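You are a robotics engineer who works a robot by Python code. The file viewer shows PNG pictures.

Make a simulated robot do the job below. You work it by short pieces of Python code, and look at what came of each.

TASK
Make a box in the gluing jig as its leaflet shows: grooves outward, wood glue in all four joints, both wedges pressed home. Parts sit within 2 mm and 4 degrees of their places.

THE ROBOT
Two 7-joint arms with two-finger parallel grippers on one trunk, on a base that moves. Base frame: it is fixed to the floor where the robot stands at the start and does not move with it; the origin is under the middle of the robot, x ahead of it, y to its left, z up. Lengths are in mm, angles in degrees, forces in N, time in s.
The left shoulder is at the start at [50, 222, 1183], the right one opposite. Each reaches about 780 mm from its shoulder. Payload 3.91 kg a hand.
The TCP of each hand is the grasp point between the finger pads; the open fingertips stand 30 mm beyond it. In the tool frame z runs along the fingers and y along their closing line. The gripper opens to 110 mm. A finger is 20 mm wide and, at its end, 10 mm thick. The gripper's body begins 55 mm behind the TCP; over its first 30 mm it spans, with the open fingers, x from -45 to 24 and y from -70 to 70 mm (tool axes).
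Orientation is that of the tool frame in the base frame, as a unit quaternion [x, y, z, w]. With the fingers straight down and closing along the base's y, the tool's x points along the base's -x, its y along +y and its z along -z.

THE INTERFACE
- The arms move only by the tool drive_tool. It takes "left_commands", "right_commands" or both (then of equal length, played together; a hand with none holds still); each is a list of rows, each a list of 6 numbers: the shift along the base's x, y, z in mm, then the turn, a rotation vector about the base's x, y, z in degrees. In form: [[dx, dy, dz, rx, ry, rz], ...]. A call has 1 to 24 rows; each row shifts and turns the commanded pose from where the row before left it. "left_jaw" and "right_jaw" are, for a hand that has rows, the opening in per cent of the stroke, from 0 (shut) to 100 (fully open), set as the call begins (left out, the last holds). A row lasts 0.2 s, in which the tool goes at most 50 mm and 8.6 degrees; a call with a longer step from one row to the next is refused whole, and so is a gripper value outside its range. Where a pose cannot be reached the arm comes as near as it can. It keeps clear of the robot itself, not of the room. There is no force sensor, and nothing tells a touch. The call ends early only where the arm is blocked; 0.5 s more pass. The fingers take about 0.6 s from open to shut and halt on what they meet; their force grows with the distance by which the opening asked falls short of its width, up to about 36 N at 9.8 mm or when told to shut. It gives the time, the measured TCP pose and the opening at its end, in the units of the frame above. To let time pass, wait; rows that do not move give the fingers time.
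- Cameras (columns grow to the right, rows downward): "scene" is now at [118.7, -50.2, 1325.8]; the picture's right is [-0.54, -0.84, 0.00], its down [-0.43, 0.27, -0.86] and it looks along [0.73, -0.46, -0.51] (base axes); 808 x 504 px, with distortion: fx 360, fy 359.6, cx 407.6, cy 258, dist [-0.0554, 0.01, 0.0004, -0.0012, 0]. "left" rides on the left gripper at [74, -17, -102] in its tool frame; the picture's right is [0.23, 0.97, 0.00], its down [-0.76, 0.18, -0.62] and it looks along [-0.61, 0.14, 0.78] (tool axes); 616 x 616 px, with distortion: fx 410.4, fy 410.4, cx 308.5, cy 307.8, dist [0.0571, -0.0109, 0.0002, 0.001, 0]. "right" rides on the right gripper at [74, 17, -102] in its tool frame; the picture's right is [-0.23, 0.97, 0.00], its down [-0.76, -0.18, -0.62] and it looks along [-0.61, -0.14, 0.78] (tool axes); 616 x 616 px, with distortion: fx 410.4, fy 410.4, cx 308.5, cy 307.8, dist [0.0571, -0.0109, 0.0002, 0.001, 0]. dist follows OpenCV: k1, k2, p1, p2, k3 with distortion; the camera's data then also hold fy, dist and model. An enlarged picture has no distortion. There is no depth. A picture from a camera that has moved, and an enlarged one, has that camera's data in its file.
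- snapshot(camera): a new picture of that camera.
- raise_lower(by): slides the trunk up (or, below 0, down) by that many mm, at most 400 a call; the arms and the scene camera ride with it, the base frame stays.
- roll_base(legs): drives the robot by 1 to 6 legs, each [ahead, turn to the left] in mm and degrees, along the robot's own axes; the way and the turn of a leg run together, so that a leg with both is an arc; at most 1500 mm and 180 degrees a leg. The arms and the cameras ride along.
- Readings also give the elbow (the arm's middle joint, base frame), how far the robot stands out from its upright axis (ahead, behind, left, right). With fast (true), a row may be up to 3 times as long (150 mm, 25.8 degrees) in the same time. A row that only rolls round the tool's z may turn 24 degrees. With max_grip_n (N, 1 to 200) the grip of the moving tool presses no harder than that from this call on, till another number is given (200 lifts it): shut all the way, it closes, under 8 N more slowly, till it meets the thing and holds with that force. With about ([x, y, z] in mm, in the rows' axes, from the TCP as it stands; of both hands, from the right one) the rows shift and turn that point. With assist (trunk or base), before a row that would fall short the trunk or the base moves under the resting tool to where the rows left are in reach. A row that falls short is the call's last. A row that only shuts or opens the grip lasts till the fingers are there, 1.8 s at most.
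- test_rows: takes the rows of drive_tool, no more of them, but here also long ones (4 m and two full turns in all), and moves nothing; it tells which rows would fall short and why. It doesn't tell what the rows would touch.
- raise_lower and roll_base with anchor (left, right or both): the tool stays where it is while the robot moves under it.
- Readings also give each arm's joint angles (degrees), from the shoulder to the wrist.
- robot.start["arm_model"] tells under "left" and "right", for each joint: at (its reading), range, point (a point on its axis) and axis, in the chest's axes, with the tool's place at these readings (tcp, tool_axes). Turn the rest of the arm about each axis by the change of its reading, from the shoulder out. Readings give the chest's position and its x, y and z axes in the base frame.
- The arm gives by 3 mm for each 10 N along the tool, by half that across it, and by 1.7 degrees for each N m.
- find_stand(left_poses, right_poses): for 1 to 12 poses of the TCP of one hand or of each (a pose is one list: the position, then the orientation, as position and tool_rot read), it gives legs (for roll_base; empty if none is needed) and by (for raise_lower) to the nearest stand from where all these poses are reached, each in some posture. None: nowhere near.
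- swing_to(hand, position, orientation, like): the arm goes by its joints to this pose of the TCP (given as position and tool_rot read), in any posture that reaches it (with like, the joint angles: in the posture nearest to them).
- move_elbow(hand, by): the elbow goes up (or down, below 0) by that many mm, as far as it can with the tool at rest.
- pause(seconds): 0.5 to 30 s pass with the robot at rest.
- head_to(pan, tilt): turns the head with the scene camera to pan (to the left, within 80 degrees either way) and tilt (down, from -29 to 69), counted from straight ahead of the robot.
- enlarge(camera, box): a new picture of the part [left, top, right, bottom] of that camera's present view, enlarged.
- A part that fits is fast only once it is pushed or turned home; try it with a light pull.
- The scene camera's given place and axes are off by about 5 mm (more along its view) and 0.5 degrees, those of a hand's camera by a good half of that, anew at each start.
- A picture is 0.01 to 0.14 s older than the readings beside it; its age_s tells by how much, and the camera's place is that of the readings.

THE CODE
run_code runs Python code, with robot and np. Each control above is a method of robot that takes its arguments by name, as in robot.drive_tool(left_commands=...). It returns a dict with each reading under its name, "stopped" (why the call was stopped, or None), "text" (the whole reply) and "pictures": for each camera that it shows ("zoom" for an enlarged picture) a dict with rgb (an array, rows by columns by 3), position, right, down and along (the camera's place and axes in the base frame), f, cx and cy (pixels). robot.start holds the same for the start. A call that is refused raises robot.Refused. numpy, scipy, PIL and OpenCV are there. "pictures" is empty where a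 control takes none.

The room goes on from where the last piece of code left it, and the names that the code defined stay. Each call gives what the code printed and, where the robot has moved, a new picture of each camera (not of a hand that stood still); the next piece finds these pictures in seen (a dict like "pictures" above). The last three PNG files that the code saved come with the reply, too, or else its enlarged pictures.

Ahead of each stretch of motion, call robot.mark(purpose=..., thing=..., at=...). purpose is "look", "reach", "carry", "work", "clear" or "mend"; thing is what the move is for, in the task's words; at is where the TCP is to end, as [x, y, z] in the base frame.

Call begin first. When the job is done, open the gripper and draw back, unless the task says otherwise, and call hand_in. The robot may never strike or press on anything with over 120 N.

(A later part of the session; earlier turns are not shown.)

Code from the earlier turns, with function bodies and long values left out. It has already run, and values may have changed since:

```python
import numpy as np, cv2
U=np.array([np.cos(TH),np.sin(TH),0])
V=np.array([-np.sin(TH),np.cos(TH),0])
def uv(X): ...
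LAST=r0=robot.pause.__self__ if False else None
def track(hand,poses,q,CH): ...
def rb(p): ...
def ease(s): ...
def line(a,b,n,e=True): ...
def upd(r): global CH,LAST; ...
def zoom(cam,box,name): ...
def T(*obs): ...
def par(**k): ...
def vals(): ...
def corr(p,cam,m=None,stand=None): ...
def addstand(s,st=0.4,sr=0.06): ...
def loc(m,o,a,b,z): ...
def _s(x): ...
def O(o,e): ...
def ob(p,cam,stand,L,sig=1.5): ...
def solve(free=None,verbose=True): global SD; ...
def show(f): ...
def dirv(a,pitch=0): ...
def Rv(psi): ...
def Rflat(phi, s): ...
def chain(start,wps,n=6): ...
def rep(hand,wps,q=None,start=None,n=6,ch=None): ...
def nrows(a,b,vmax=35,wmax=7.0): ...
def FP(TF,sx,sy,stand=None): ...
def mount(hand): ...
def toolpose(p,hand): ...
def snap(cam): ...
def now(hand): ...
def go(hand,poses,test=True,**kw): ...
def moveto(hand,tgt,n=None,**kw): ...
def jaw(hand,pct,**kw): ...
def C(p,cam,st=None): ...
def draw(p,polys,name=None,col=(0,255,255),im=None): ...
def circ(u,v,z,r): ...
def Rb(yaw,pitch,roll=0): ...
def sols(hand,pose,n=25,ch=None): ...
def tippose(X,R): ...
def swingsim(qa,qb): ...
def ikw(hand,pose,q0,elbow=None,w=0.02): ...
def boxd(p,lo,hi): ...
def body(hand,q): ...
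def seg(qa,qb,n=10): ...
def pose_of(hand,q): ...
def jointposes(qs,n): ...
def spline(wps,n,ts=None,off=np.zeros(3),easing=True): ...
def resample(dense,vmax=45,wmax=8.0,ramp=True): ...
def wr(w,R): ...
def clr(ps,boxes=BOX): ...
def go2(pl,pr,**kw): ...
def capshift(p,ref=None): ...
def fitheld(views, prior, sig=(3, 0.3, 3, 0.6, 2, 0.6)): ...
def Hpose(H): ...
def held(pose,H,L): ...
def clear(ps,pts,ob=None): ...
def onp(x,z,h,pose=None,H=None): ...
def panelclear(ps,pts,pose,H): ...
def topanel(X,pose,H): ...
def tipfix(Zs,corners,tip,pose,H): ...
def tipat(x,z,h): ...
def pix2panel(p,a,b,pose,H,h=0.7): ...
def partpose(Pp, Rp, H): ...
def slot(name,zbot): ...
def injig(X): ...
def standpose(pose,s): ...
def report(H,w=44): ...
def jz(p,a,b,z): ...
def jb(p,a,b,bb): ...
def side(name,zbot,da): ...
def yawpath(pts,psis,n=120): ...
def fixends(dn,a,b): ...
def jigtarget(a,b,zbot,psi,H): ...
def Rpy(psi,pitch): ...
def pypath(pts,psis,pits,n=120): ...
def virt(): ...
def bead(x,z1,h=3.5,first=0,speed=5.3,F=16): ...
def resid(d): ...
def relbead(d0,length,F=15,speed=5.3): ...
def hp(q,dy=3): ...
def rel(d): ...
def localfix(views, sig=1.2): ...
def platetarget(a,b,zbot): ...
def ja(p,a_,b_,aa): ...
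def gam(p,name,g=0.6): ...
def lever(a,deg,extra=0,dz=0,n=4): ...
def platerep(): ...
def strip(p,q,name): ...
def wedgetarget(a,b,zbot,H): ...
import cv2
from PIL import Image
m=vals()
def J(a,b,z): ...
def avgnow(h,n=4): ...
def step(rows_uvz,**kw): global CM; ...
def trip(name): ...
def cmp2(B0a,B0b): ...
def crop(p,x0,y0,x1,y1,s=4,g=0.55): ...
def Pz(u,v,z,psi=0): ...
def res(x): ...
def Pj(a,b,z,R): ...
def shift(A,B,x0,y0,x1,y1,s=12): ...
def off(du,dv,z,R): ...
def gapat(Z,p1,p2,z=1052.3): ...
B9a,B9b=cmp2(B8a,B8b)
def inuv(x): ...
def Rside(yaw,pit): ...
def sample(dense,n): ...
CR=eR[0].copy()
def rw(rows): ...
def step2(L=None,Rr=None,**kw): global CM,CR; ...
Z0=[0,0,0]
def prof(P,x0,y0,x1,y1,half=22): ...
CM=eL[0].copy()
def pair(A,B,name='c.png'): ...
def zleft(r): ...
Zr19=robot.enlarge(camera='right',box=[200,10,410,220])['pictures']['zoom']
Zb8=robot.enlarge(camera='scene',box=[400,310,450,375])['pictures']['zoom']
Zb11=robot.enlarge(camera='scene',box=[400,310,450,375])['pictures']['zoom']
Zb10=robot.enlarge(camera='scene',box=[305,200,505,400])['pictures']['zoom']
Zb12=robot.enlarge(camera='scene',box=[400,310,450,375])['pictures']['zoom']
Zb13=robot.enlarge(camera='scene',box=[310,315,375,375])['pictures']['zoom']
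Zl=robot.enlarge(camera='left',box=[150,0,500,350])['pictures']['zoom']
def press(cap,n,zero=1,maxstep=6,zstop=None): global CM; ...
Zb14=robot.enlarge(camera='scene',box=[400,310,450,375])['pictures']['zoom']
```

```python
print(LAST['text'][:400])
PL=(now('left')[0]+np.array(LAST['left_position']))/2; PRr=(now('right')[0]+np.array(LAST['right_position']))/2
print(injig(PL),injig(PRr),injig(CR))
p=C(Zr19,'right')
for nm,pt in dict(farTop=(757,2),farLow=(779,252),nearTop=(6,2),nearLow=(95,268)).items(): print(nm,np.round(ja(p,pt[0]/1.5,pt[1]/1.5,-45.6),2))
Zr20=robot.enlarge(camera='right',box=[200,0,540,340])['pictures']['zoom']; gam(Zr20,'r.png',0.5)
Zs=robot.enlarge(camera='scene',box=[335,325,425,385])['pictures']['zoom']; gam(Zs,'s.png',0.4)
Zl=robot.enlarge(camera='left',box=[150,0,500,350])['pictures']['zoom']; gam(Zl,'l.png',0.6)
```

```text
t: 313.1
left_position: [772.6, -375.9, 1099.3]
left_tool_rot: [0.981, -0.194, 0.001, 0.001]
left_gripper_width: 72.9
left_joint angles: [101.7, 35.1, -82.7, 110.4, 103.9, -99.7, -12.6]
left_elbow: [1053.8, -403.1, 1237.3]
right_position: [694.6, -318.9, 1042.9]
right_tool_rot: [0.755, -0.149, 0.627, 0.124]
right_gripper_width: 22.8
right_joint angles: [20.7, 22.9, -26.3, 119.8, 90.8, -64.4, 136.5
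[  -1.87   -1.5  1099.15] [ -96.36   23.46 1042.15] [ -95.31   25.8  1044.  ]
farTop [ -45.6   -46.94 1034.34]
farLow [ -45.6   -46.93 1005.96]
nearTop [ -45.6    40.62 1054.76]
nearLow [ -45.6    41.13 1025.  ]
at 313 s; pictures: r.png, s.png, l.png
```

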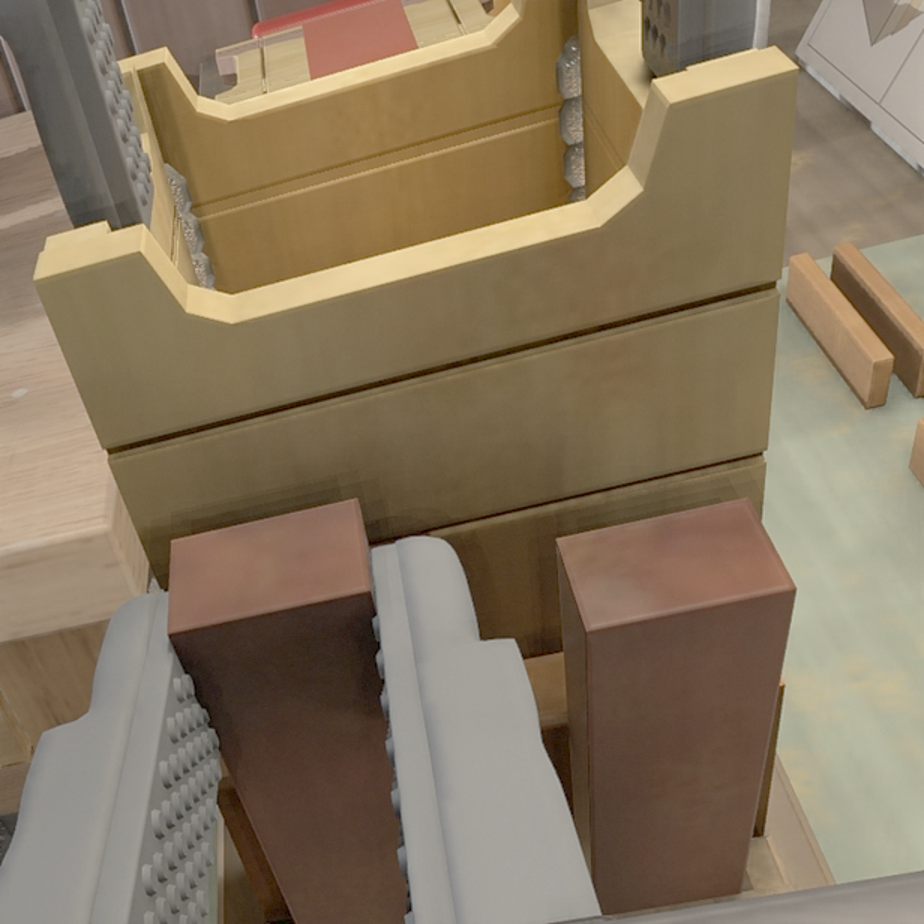

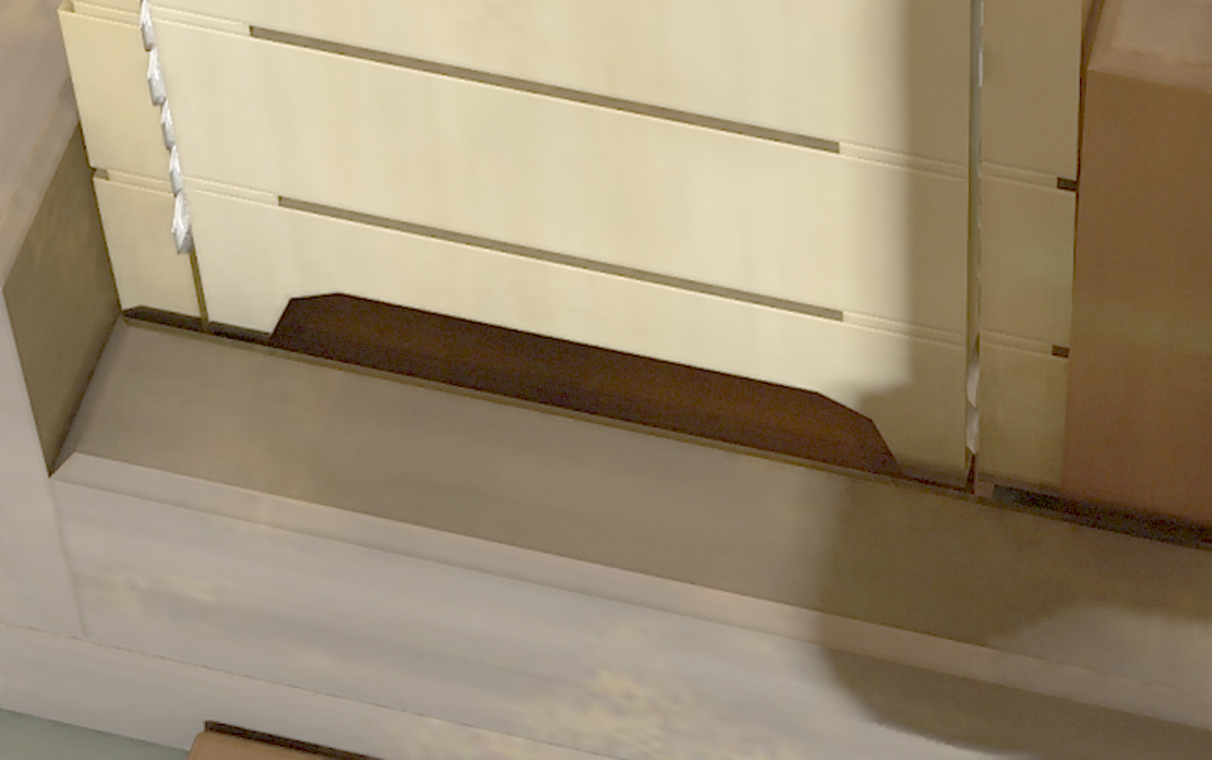

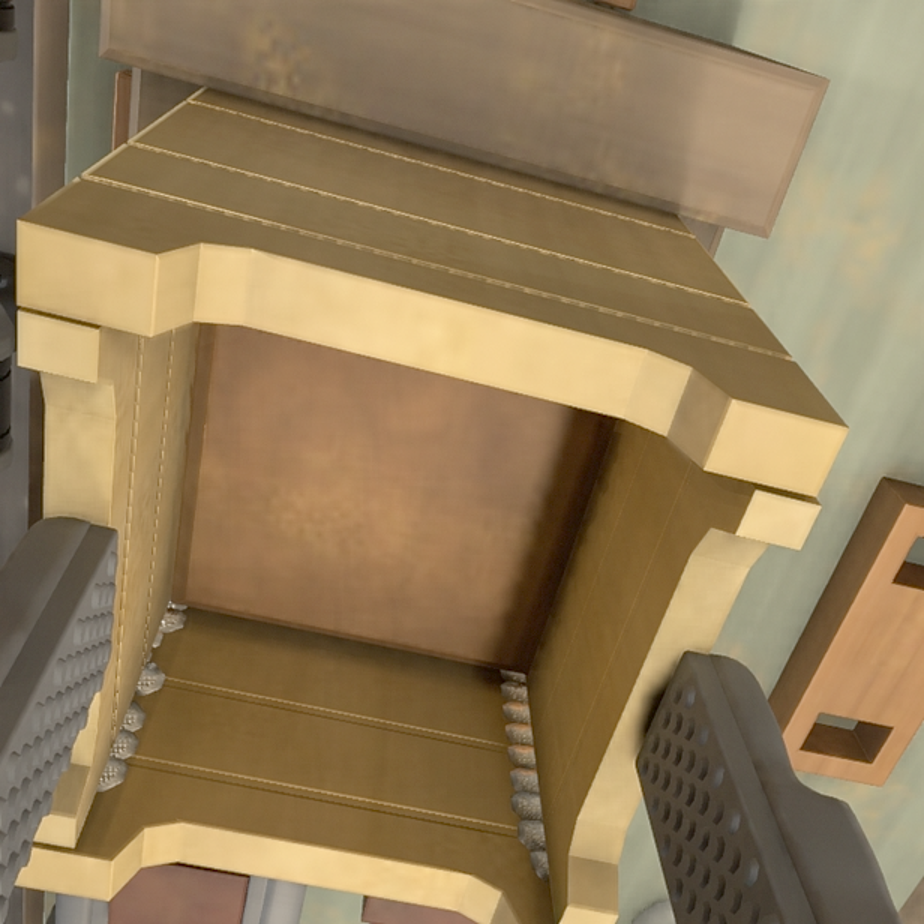

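```python
CM=PL.copy(); CR=PRr.copy()
Z15=robot.enlarge(camera='scene',box=[335,325,425,385])['pictures']['zoom']
robot.mark(purpose='mend',thing='box',at=list(map(float,loc(m,'J',-1,0,1070))))
r=step2([[0,1.3,1.0],[0,-0.8,-2,1.5,0,0],[0,-1.4,-5,1.5,0,0],[0,-1.4,-5,1.0,0,0],[0,-1.2,-4.5,0.5,0,0]]+[Z0]*10,None)
def rotL(): 
    v=np.degrees((now('left')[1]*Rv(0.2).inv()).as_rotvec()); return np.round([v@U,v@V,v[2]],2)
print(rotL())
Z16=robot.enlarge(camera='scene',box=[335,325,425,385])['pictures']['zoom']
def vpair(A,B,name='c.png',g=0.45):
    im=np.vstack([A['rgb'],B['rgb']]); im=cv2.resize((255*(im/255.)**g).astype(np.uint8),None,fx=1.4,fy=1.4,interpolation=cv2.INTER_CUBIC); Image.fromarray(im).save(name)
vpair(Z15,Z16)
```

```text
stopped None t 316.1
  left [  -1.9   -3.7 1097.5] defl [ 0.   1.3 13.9] w 72.4
  right [ -96.8   24.7 1042.5] defl [-0.4  1.3  0.3] w 22.8
[1.25 0.12 0.27]
at 316 s; pictures: scene, c.png
```

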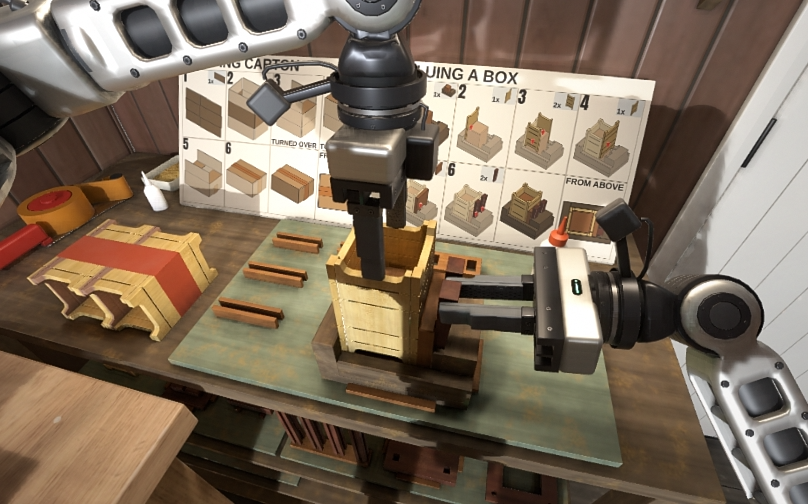

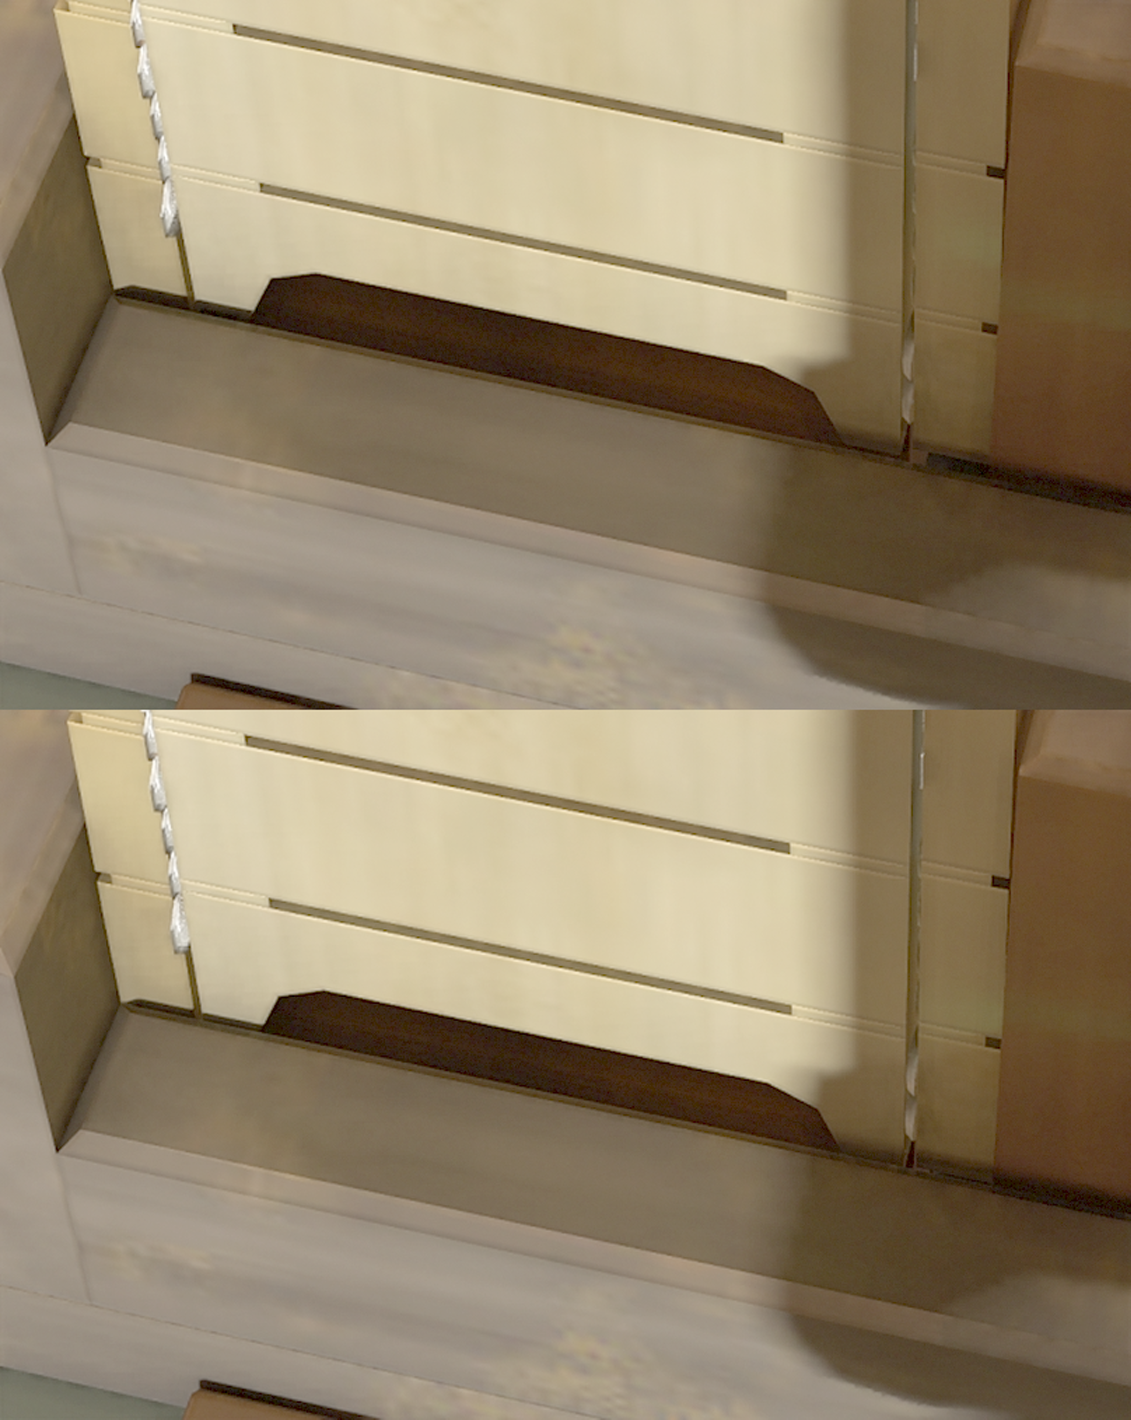

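```python
r=step2([[0,-0.4,-4],[0,-0.4,-4],[0,-0.3,-3.5],Z0,Z0,Z0],None)
print(rotL())
def press(cap,n,zero=2,maxstep=6,zstop=None,roll=0.0):
    global CM
    for i in range(n):
        z=np.mean([now('left')[0][2],LAST['left_position'][2]])
        if zstop and z<zstop: break
        dz=max(min((z-cap)-CM[2],0),-maxstep); k_=zero+2
        rr=list(map(float,roll/n/k_*U))
        r=robot.drive_tool(left_commands=[[0,0,float(dz)/2]+rr]*2+[[0,0,0]+rr]*zero); upd(r); CM=CM+np.array([0,0,dz])
        P=(now('left')[0]+np.array(r['left_position']))/2; d=P-CM
        print(r['t'],r['stopped'],np.round(injig(P),1),np.round([d@U,d@V,d[2]],1),rotL())
        if r['stopped']: CM=P.copy(); break
if not r['stopped']: press(26,3,roll=-1.5)
Z17=robot.enlarge(camera='scene',box=[335,325,425,385])['pictures']['zoom']
vpair(Z16,Z17)
```

```text
stopped None t 317.4
  left [  -0.8   -2.7 1096.7] defl [ 1.1  3.4 24.5] w 72.4
  right [ -96.6   24.8 1043.6] defl [-0.2  1.4  1.4] w 22.8
[1.2  0.1  0.29]
318.4 None [  -1.5   -3.8 1095.3] [ 0.3  2.3 24.6] [1.15 0.12 0.35]
319.3 None [  -1.2   -3.1 1094.5] [ 0.7  3.  25.3] [0.98 0.04 0.24]
320.5 None [  -1.2   -2.7 1088.7] [ 0.7  3.4 20.2] [1.03 0.19 0.22]
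at 320 s; pictures: scene, left, c.png
```

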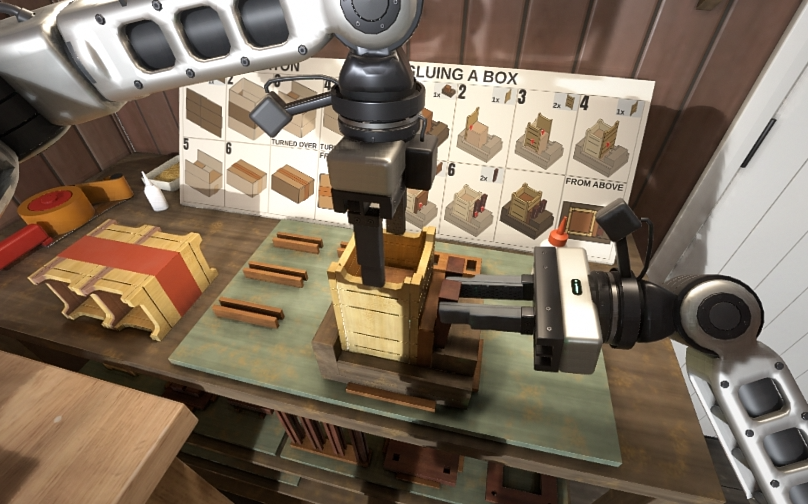

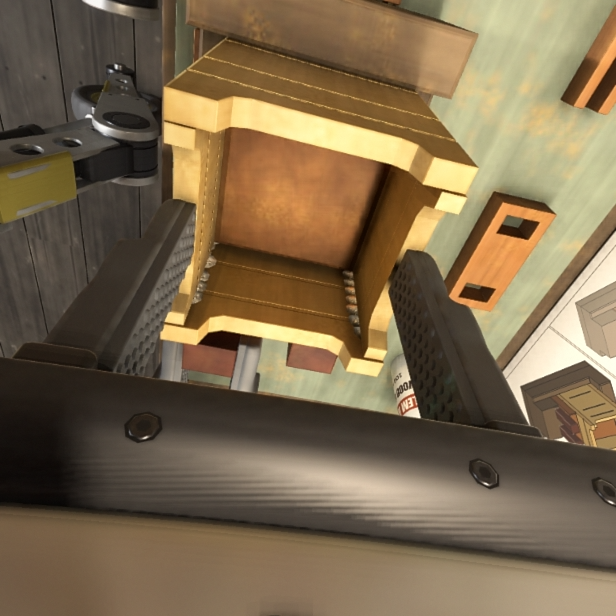

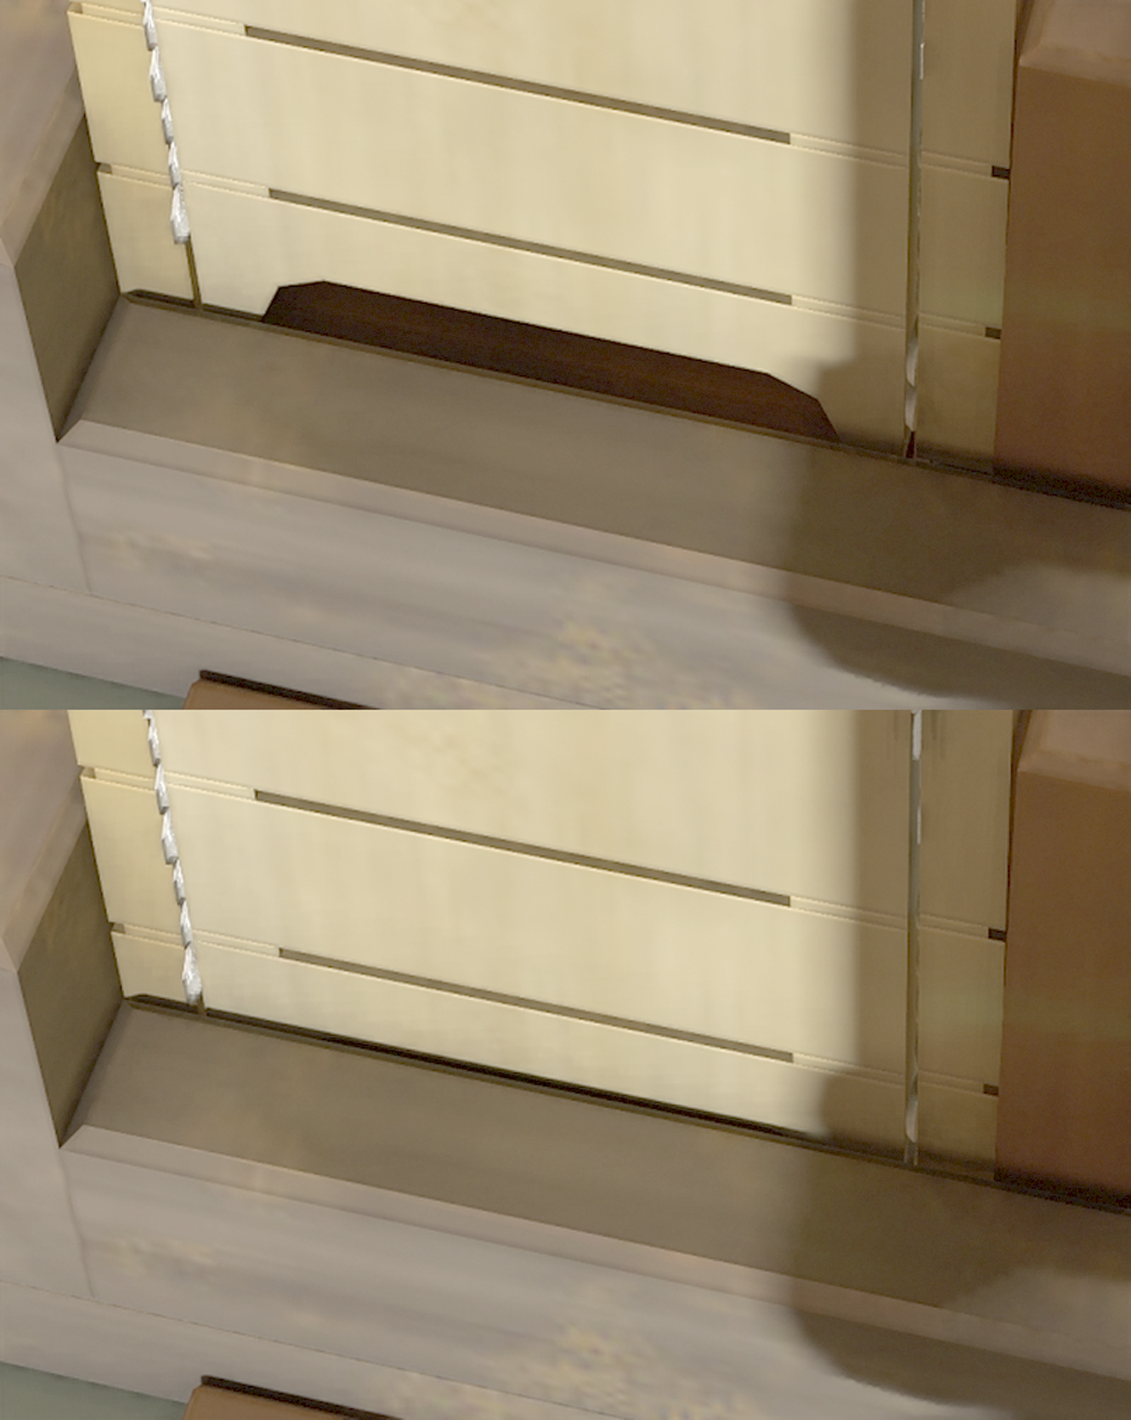

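```python
r=step2([[0,0.5,-3,-1.0,0,0],[0,0.5,-2.5,-1.0,0,0]],None)
press(26,5,zero=1,zstop=1071.5)
Z18=robot.enlarge(camera='scene',box=[335,325,425,385])['pictures']['zoom']
vpair(Z17,Z18)
```

```text
stopped None t 321.1
  left [  -1.    -2.1 1083.7] defl [ 0.9  3.1 20.7] w 72.4
  right [ -96.    24.6 1043.4] defl [0.4 1.1 1.3] w 22.8
321.9 None [  -1.1   -2.9 1077.4] [ 0.8  2.2 19.7] [0.61 0.02 0.2 ]
322.6 None [  -1.2   -2.2 1076. ] [ 0.7  2.9 24.3] [ 0.57 -0.05  0.25]
323.3 None [  -1.7   -2.3 1074.7] [ 0.1  2.8 24.7] [0.64 0.05 0.23]
324.0 None [  -1.4   -2.2 1075.1] [ 0.5  2.9 26.4] [0.51 0.02 0.21]
324.7 None [  -1.    -1.6 1073.6] [ 0.9  3.5 24.9] [ 0.58 -0.05  0.19]
at 325 s; pictures: scene, left, c.png
```

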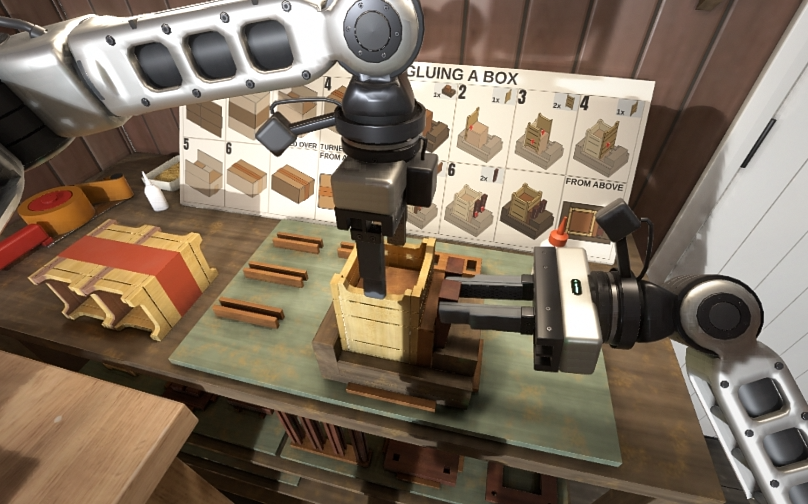

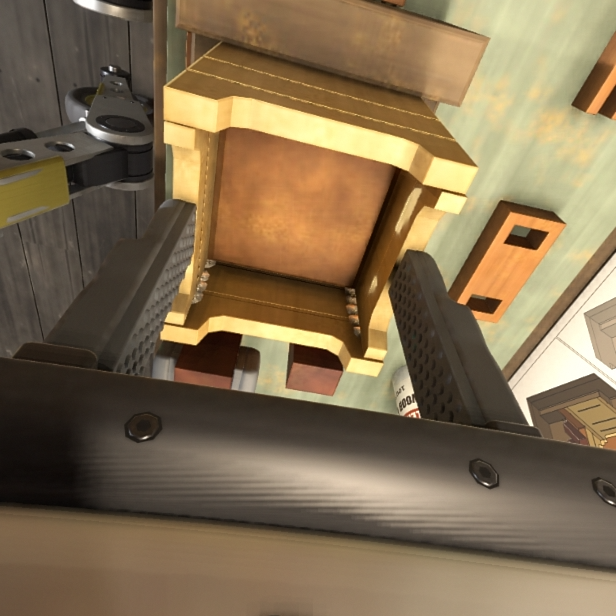

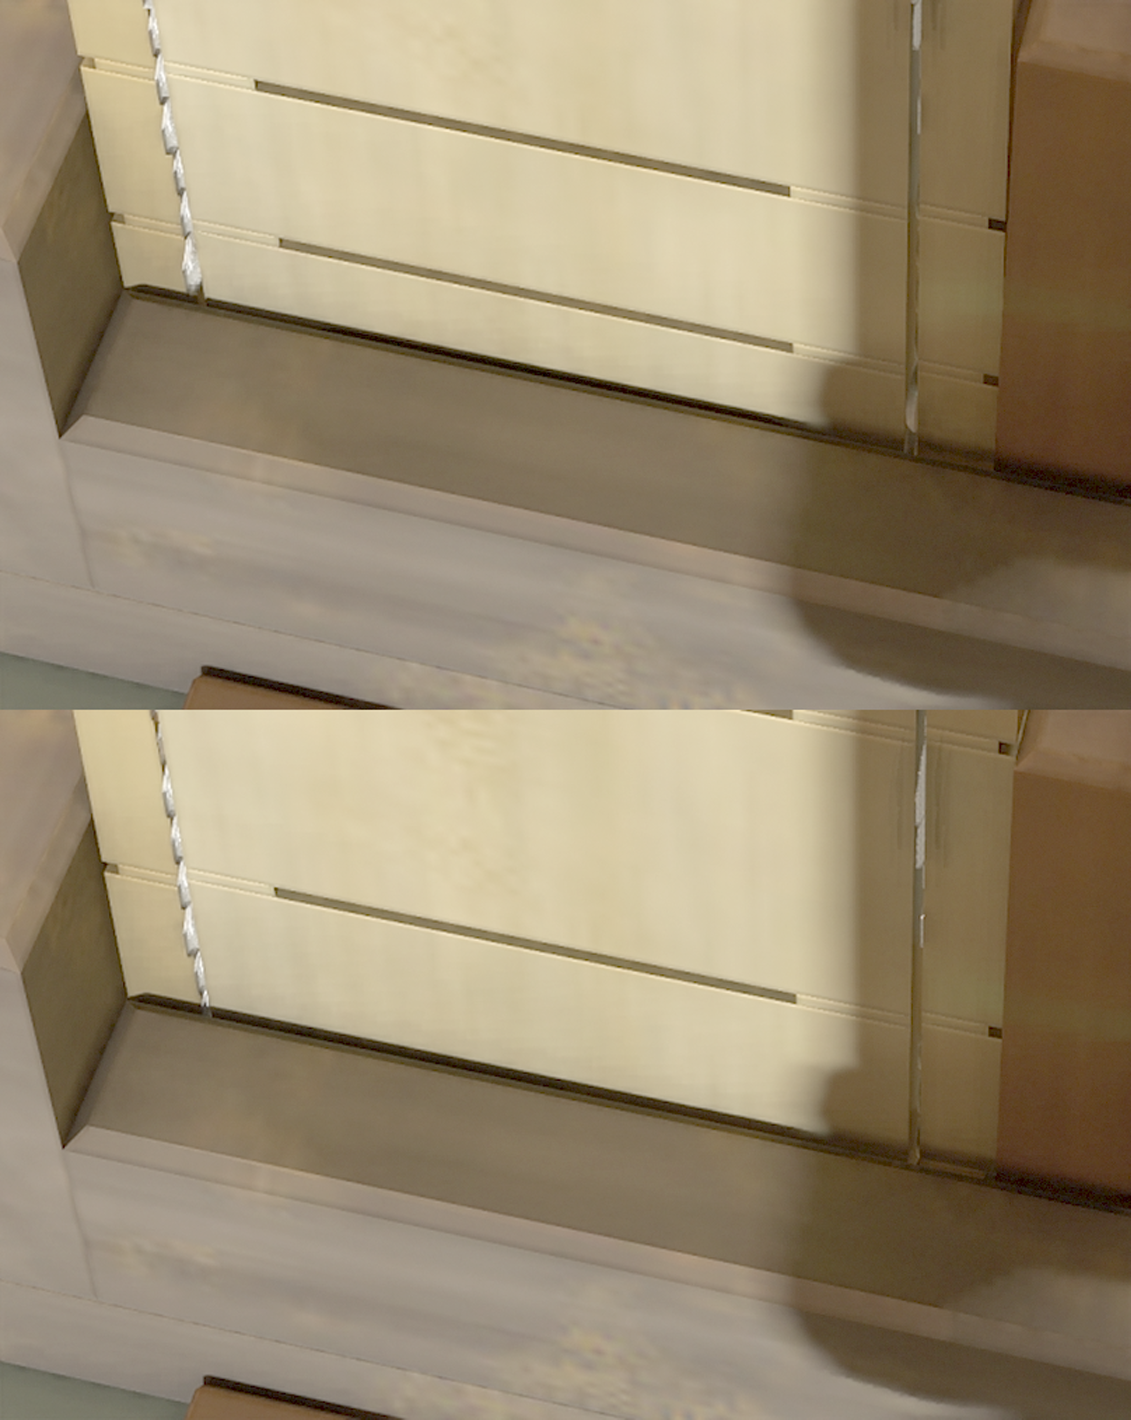

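```python
r=step2([[0,0,-0.2]]*15+[Z0]*9,None)
print(rotL())
Z19=robot.enlarge(camera='scene',box=[335,325,425,385])['pictures']['zoom']
vpair(Z18,Z19)
B12a,B12b=cmp2(B9a,B9b)
```

```text
stopped stopped in row 15 (left hand): the arm was blocked; the commanded pose is now the measured one t 328.1
  left [  -1.    -5.6 1072.6] defl [ 0.9 -0.5 26.9] w 72.7
  right [ -96.    22.7 1042.8] defl [ 0.4 -0.8  0.7] w 22.8
[ 0.53 -0.03  0.23]
at 328 s; pictures: scene, left, c.png, cmp.png
```

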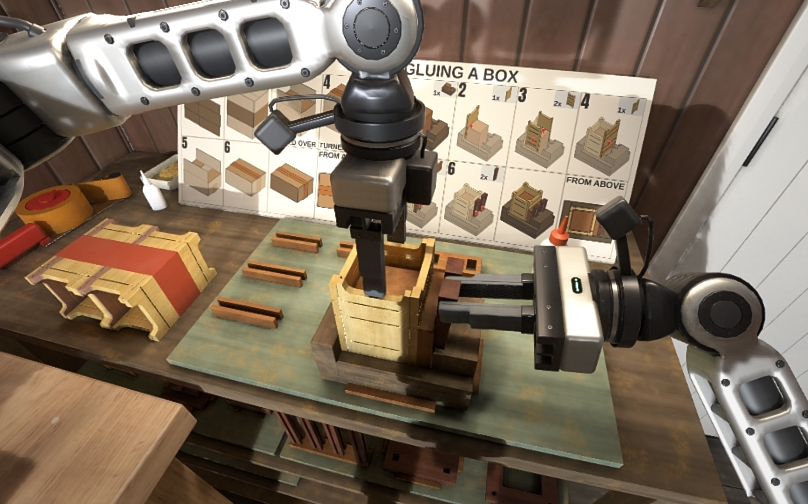

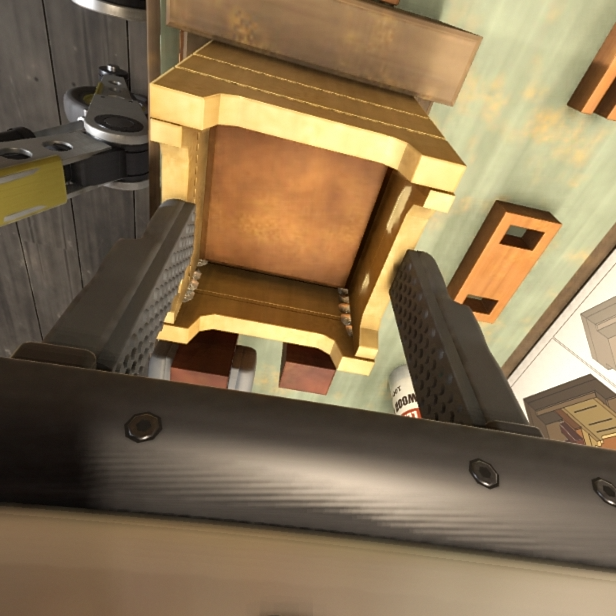

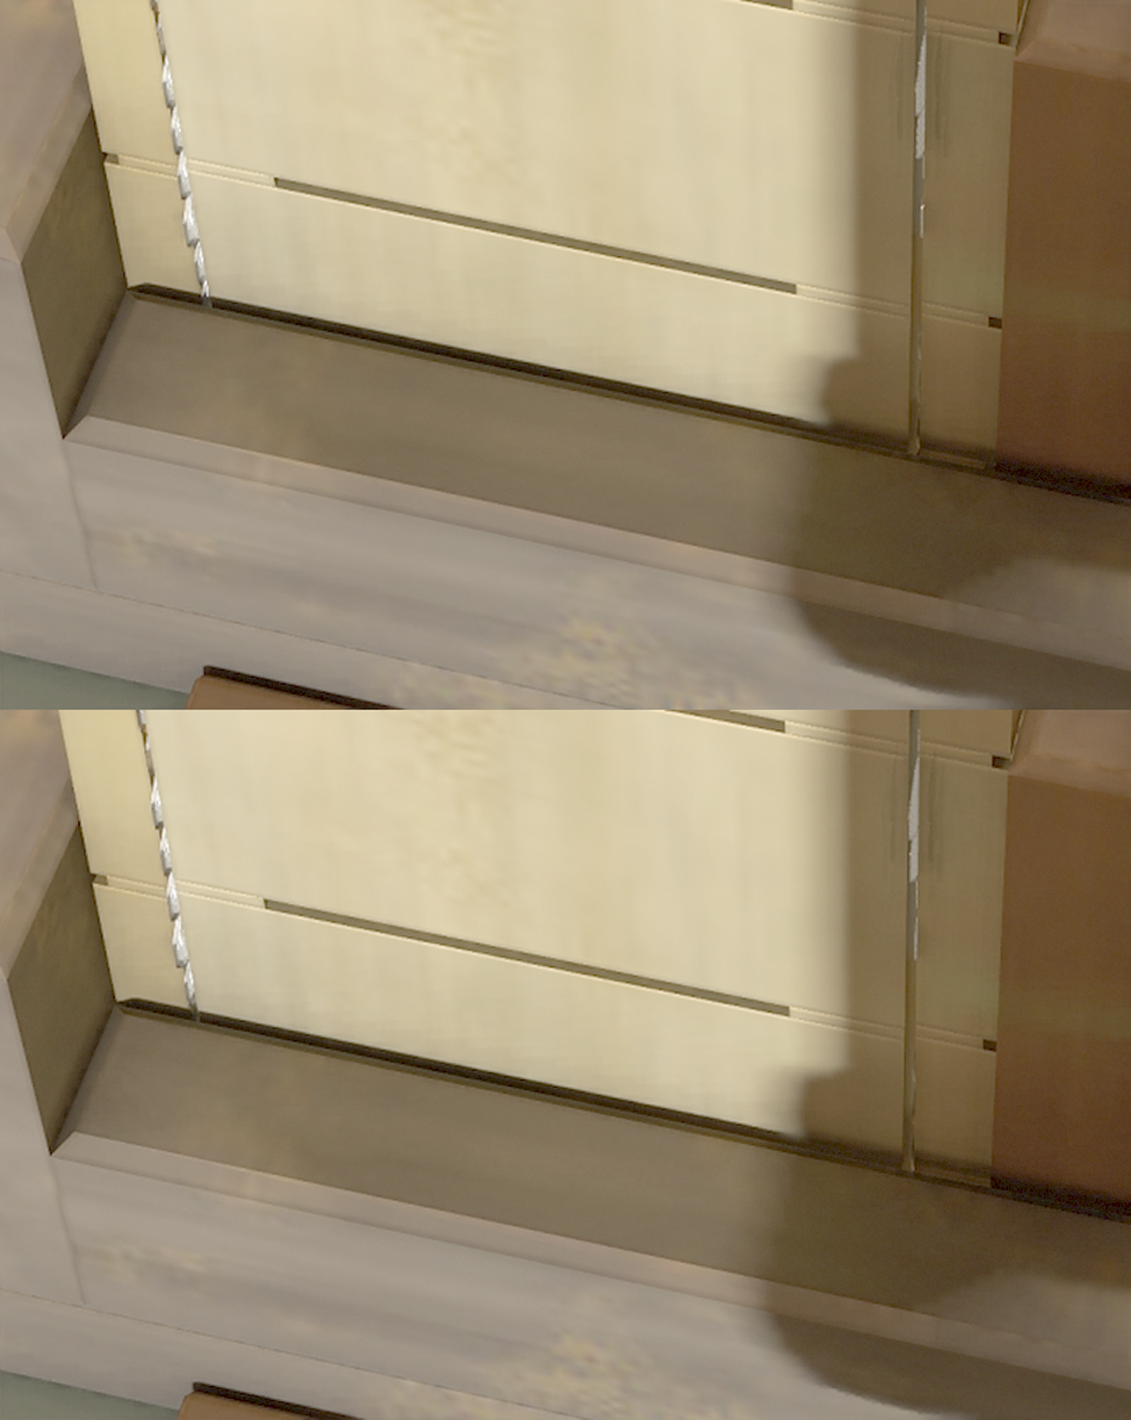

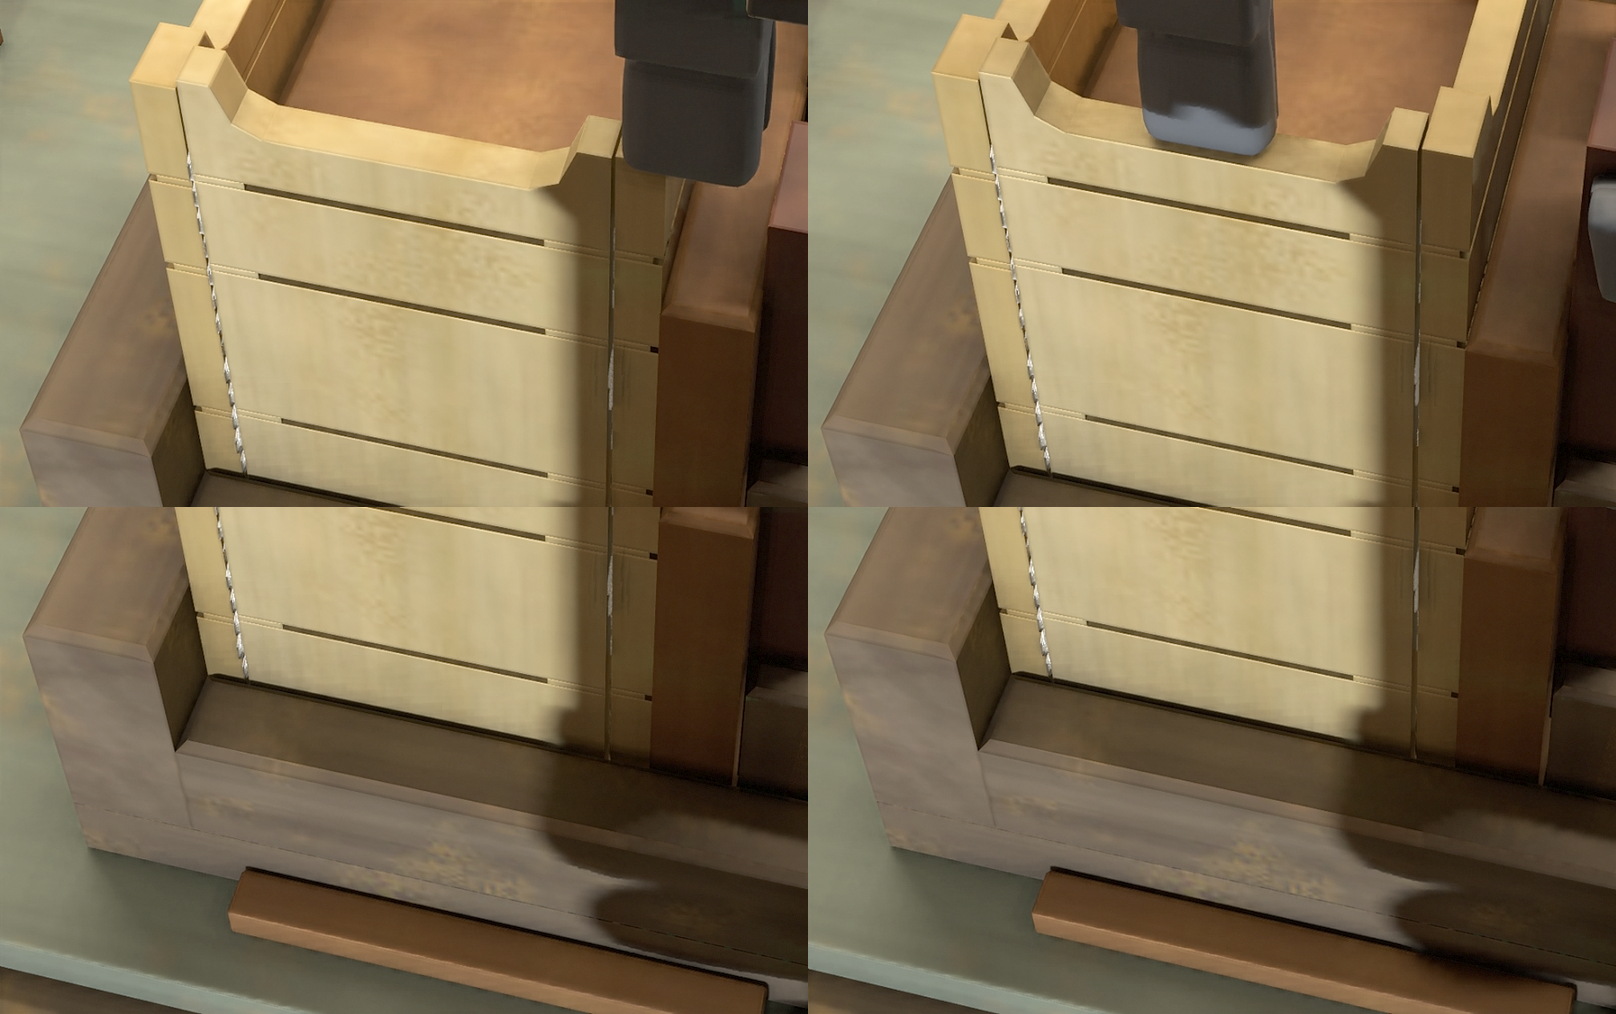

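```python
import inspect
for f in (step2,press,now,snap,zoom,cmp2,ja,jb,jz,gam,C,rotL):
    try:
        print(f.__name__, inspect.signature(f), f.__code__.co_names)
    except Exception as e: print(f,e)
print(CM,CR)
print(LAST.keys())
print(LAST['text'])
p=snap('scene')
gam(p,'a.png',0.8)
```

```text
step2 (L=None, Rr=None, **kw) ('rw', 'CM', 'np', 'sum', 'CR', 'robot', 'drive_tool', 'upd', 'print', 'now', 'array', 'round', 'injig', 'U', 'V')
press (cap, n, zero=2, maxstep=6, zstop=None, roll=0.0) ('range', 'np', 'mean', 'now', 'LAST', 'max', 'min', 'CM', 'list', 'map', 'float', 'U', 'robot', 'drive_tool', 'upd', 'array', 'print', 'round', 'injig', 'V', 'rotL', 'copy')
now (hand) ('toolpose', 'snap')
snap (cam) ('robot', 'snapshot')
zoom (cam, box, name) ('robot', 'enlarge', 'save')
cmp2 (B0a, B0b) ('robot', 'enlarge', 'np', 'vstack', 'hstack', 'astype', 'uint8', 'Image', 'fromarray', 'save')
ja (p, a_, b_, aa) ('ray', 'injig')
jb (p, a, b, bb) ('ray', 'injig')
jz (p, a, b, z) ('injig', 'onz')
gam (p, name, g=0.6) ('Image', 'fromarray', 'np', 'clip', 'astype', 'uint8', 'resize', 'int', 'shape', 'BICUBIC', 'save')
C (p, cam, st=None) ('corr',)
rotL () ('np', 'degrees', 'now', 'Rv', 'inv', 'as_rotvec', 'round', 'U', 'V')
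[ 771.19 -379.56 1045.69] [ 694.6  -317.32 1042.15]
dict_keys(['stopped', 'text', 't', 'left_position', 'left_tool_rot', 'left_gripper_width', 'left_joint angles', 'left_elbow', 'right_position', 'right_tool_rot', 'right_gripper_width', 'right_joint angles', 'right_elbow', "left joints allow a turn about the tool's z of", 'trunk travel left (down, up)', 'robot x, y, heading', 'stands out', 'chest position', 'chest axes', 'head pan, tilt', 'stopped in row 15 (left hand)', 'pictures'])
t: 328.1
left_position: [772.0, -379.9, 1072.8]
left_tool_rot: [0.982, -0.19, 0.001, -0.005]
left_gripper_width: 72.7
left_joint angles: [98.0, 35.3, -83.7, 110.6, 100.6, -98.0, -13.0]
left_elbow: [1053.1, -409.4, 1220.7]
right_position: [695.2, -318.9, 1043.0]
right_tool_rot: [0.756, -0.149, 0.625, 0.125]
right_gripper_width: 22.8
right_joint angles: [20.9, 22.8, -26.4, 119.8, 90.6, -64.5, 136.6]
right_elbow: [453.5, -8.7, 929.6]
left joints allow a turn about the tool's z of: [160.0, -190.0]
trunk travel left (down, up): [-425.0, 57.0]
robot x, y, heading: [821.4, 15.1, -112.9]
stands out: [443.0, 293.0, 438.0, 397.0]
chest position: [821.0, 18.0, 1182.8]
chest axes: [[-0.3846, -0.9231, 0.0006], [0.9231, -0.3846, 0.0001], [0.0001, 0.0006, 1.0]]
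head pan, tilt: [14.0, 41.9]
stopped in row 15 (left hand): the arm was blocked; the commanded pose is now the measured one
at 328 s; pictures: a.png
```

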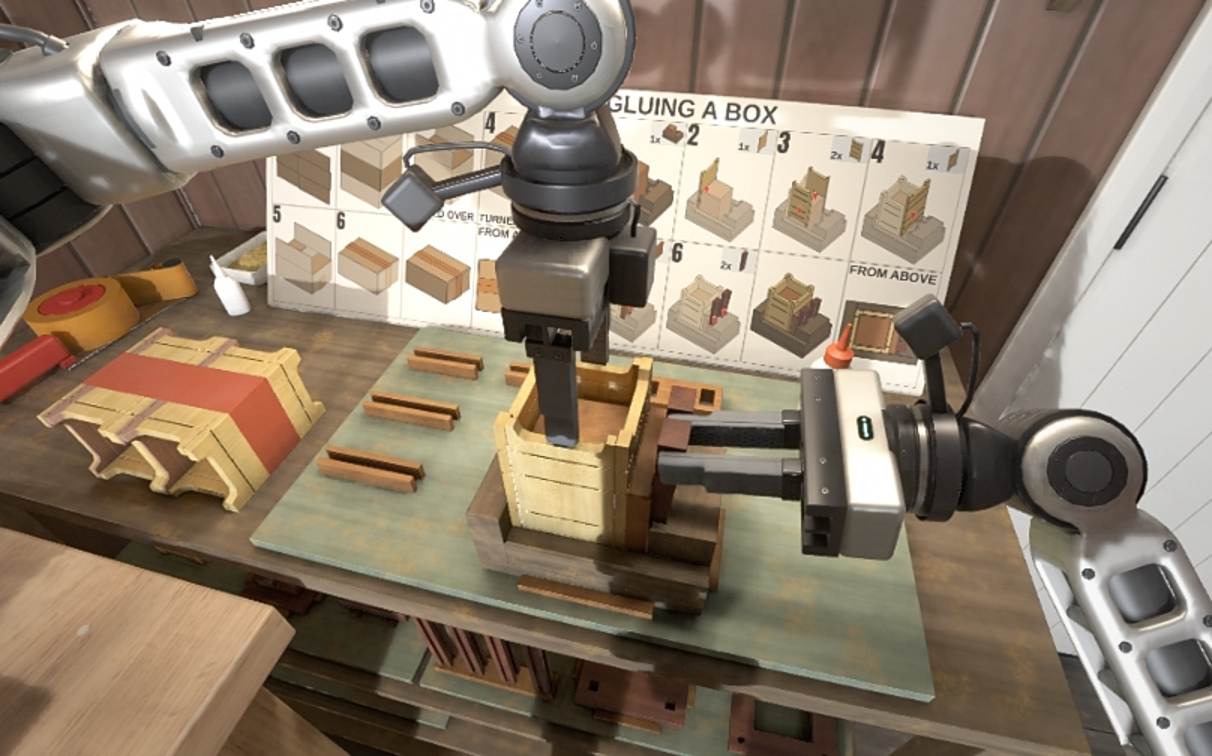

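```python
for k in ('B0a','B0b','B9a','B9b','B12a','B12b'):
    try:
        x=globals()[k]; print(k,type(x), x.keys() if isinstance(x,dict) else getattr(x,'shape',None))
        if isinstance(x,dict): print(x['position'],x['f'],x['cx'],x['cy'],x['rgb'].shape)
    except Exception as e: print(k,e)
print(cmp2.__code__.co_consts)
z1=zoom('scene',[310,225,500,415],'a.png')
gam(z1,'a.png',0.8)
z2=zoom('scene',[400,240,490,330],'b.png')
gam(z2,'b.png',0.7)
```

```text
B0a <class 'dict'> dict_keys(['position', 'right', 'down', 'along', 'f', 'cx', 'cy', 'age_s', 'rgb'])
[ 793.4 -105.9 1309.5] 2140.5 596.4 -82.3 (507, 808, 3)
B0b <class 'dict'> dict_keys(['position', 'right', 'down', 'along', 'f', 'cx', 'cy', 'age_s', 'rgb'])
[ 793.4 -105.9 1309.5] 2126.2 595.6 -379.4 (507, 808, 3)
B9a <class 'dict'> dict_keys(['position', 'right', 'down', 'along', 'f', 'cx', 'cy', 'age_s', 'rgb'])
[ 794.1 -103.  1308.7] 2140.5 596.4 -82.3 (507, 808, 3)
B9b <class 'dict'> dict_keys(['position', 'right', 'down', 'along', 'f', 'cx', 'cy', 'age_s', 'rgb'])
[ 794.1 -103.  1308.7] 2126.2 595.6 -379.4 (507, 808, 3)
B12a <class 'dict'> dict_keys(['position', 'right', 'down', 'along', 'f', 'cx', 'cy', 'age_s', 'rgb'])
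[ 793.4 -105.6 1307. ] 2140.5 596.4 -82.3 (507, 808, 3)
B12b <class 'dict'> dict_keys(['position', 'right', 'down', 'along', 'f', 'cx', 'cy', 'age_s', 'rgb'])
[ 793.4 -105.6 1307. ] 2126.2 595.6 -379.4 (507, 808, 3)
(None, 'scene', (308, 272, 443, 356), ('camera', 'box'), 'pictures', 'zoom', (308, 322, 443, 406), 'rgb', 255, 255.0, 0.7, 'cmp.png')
at 328 s; pictures: a.png, b.png
```

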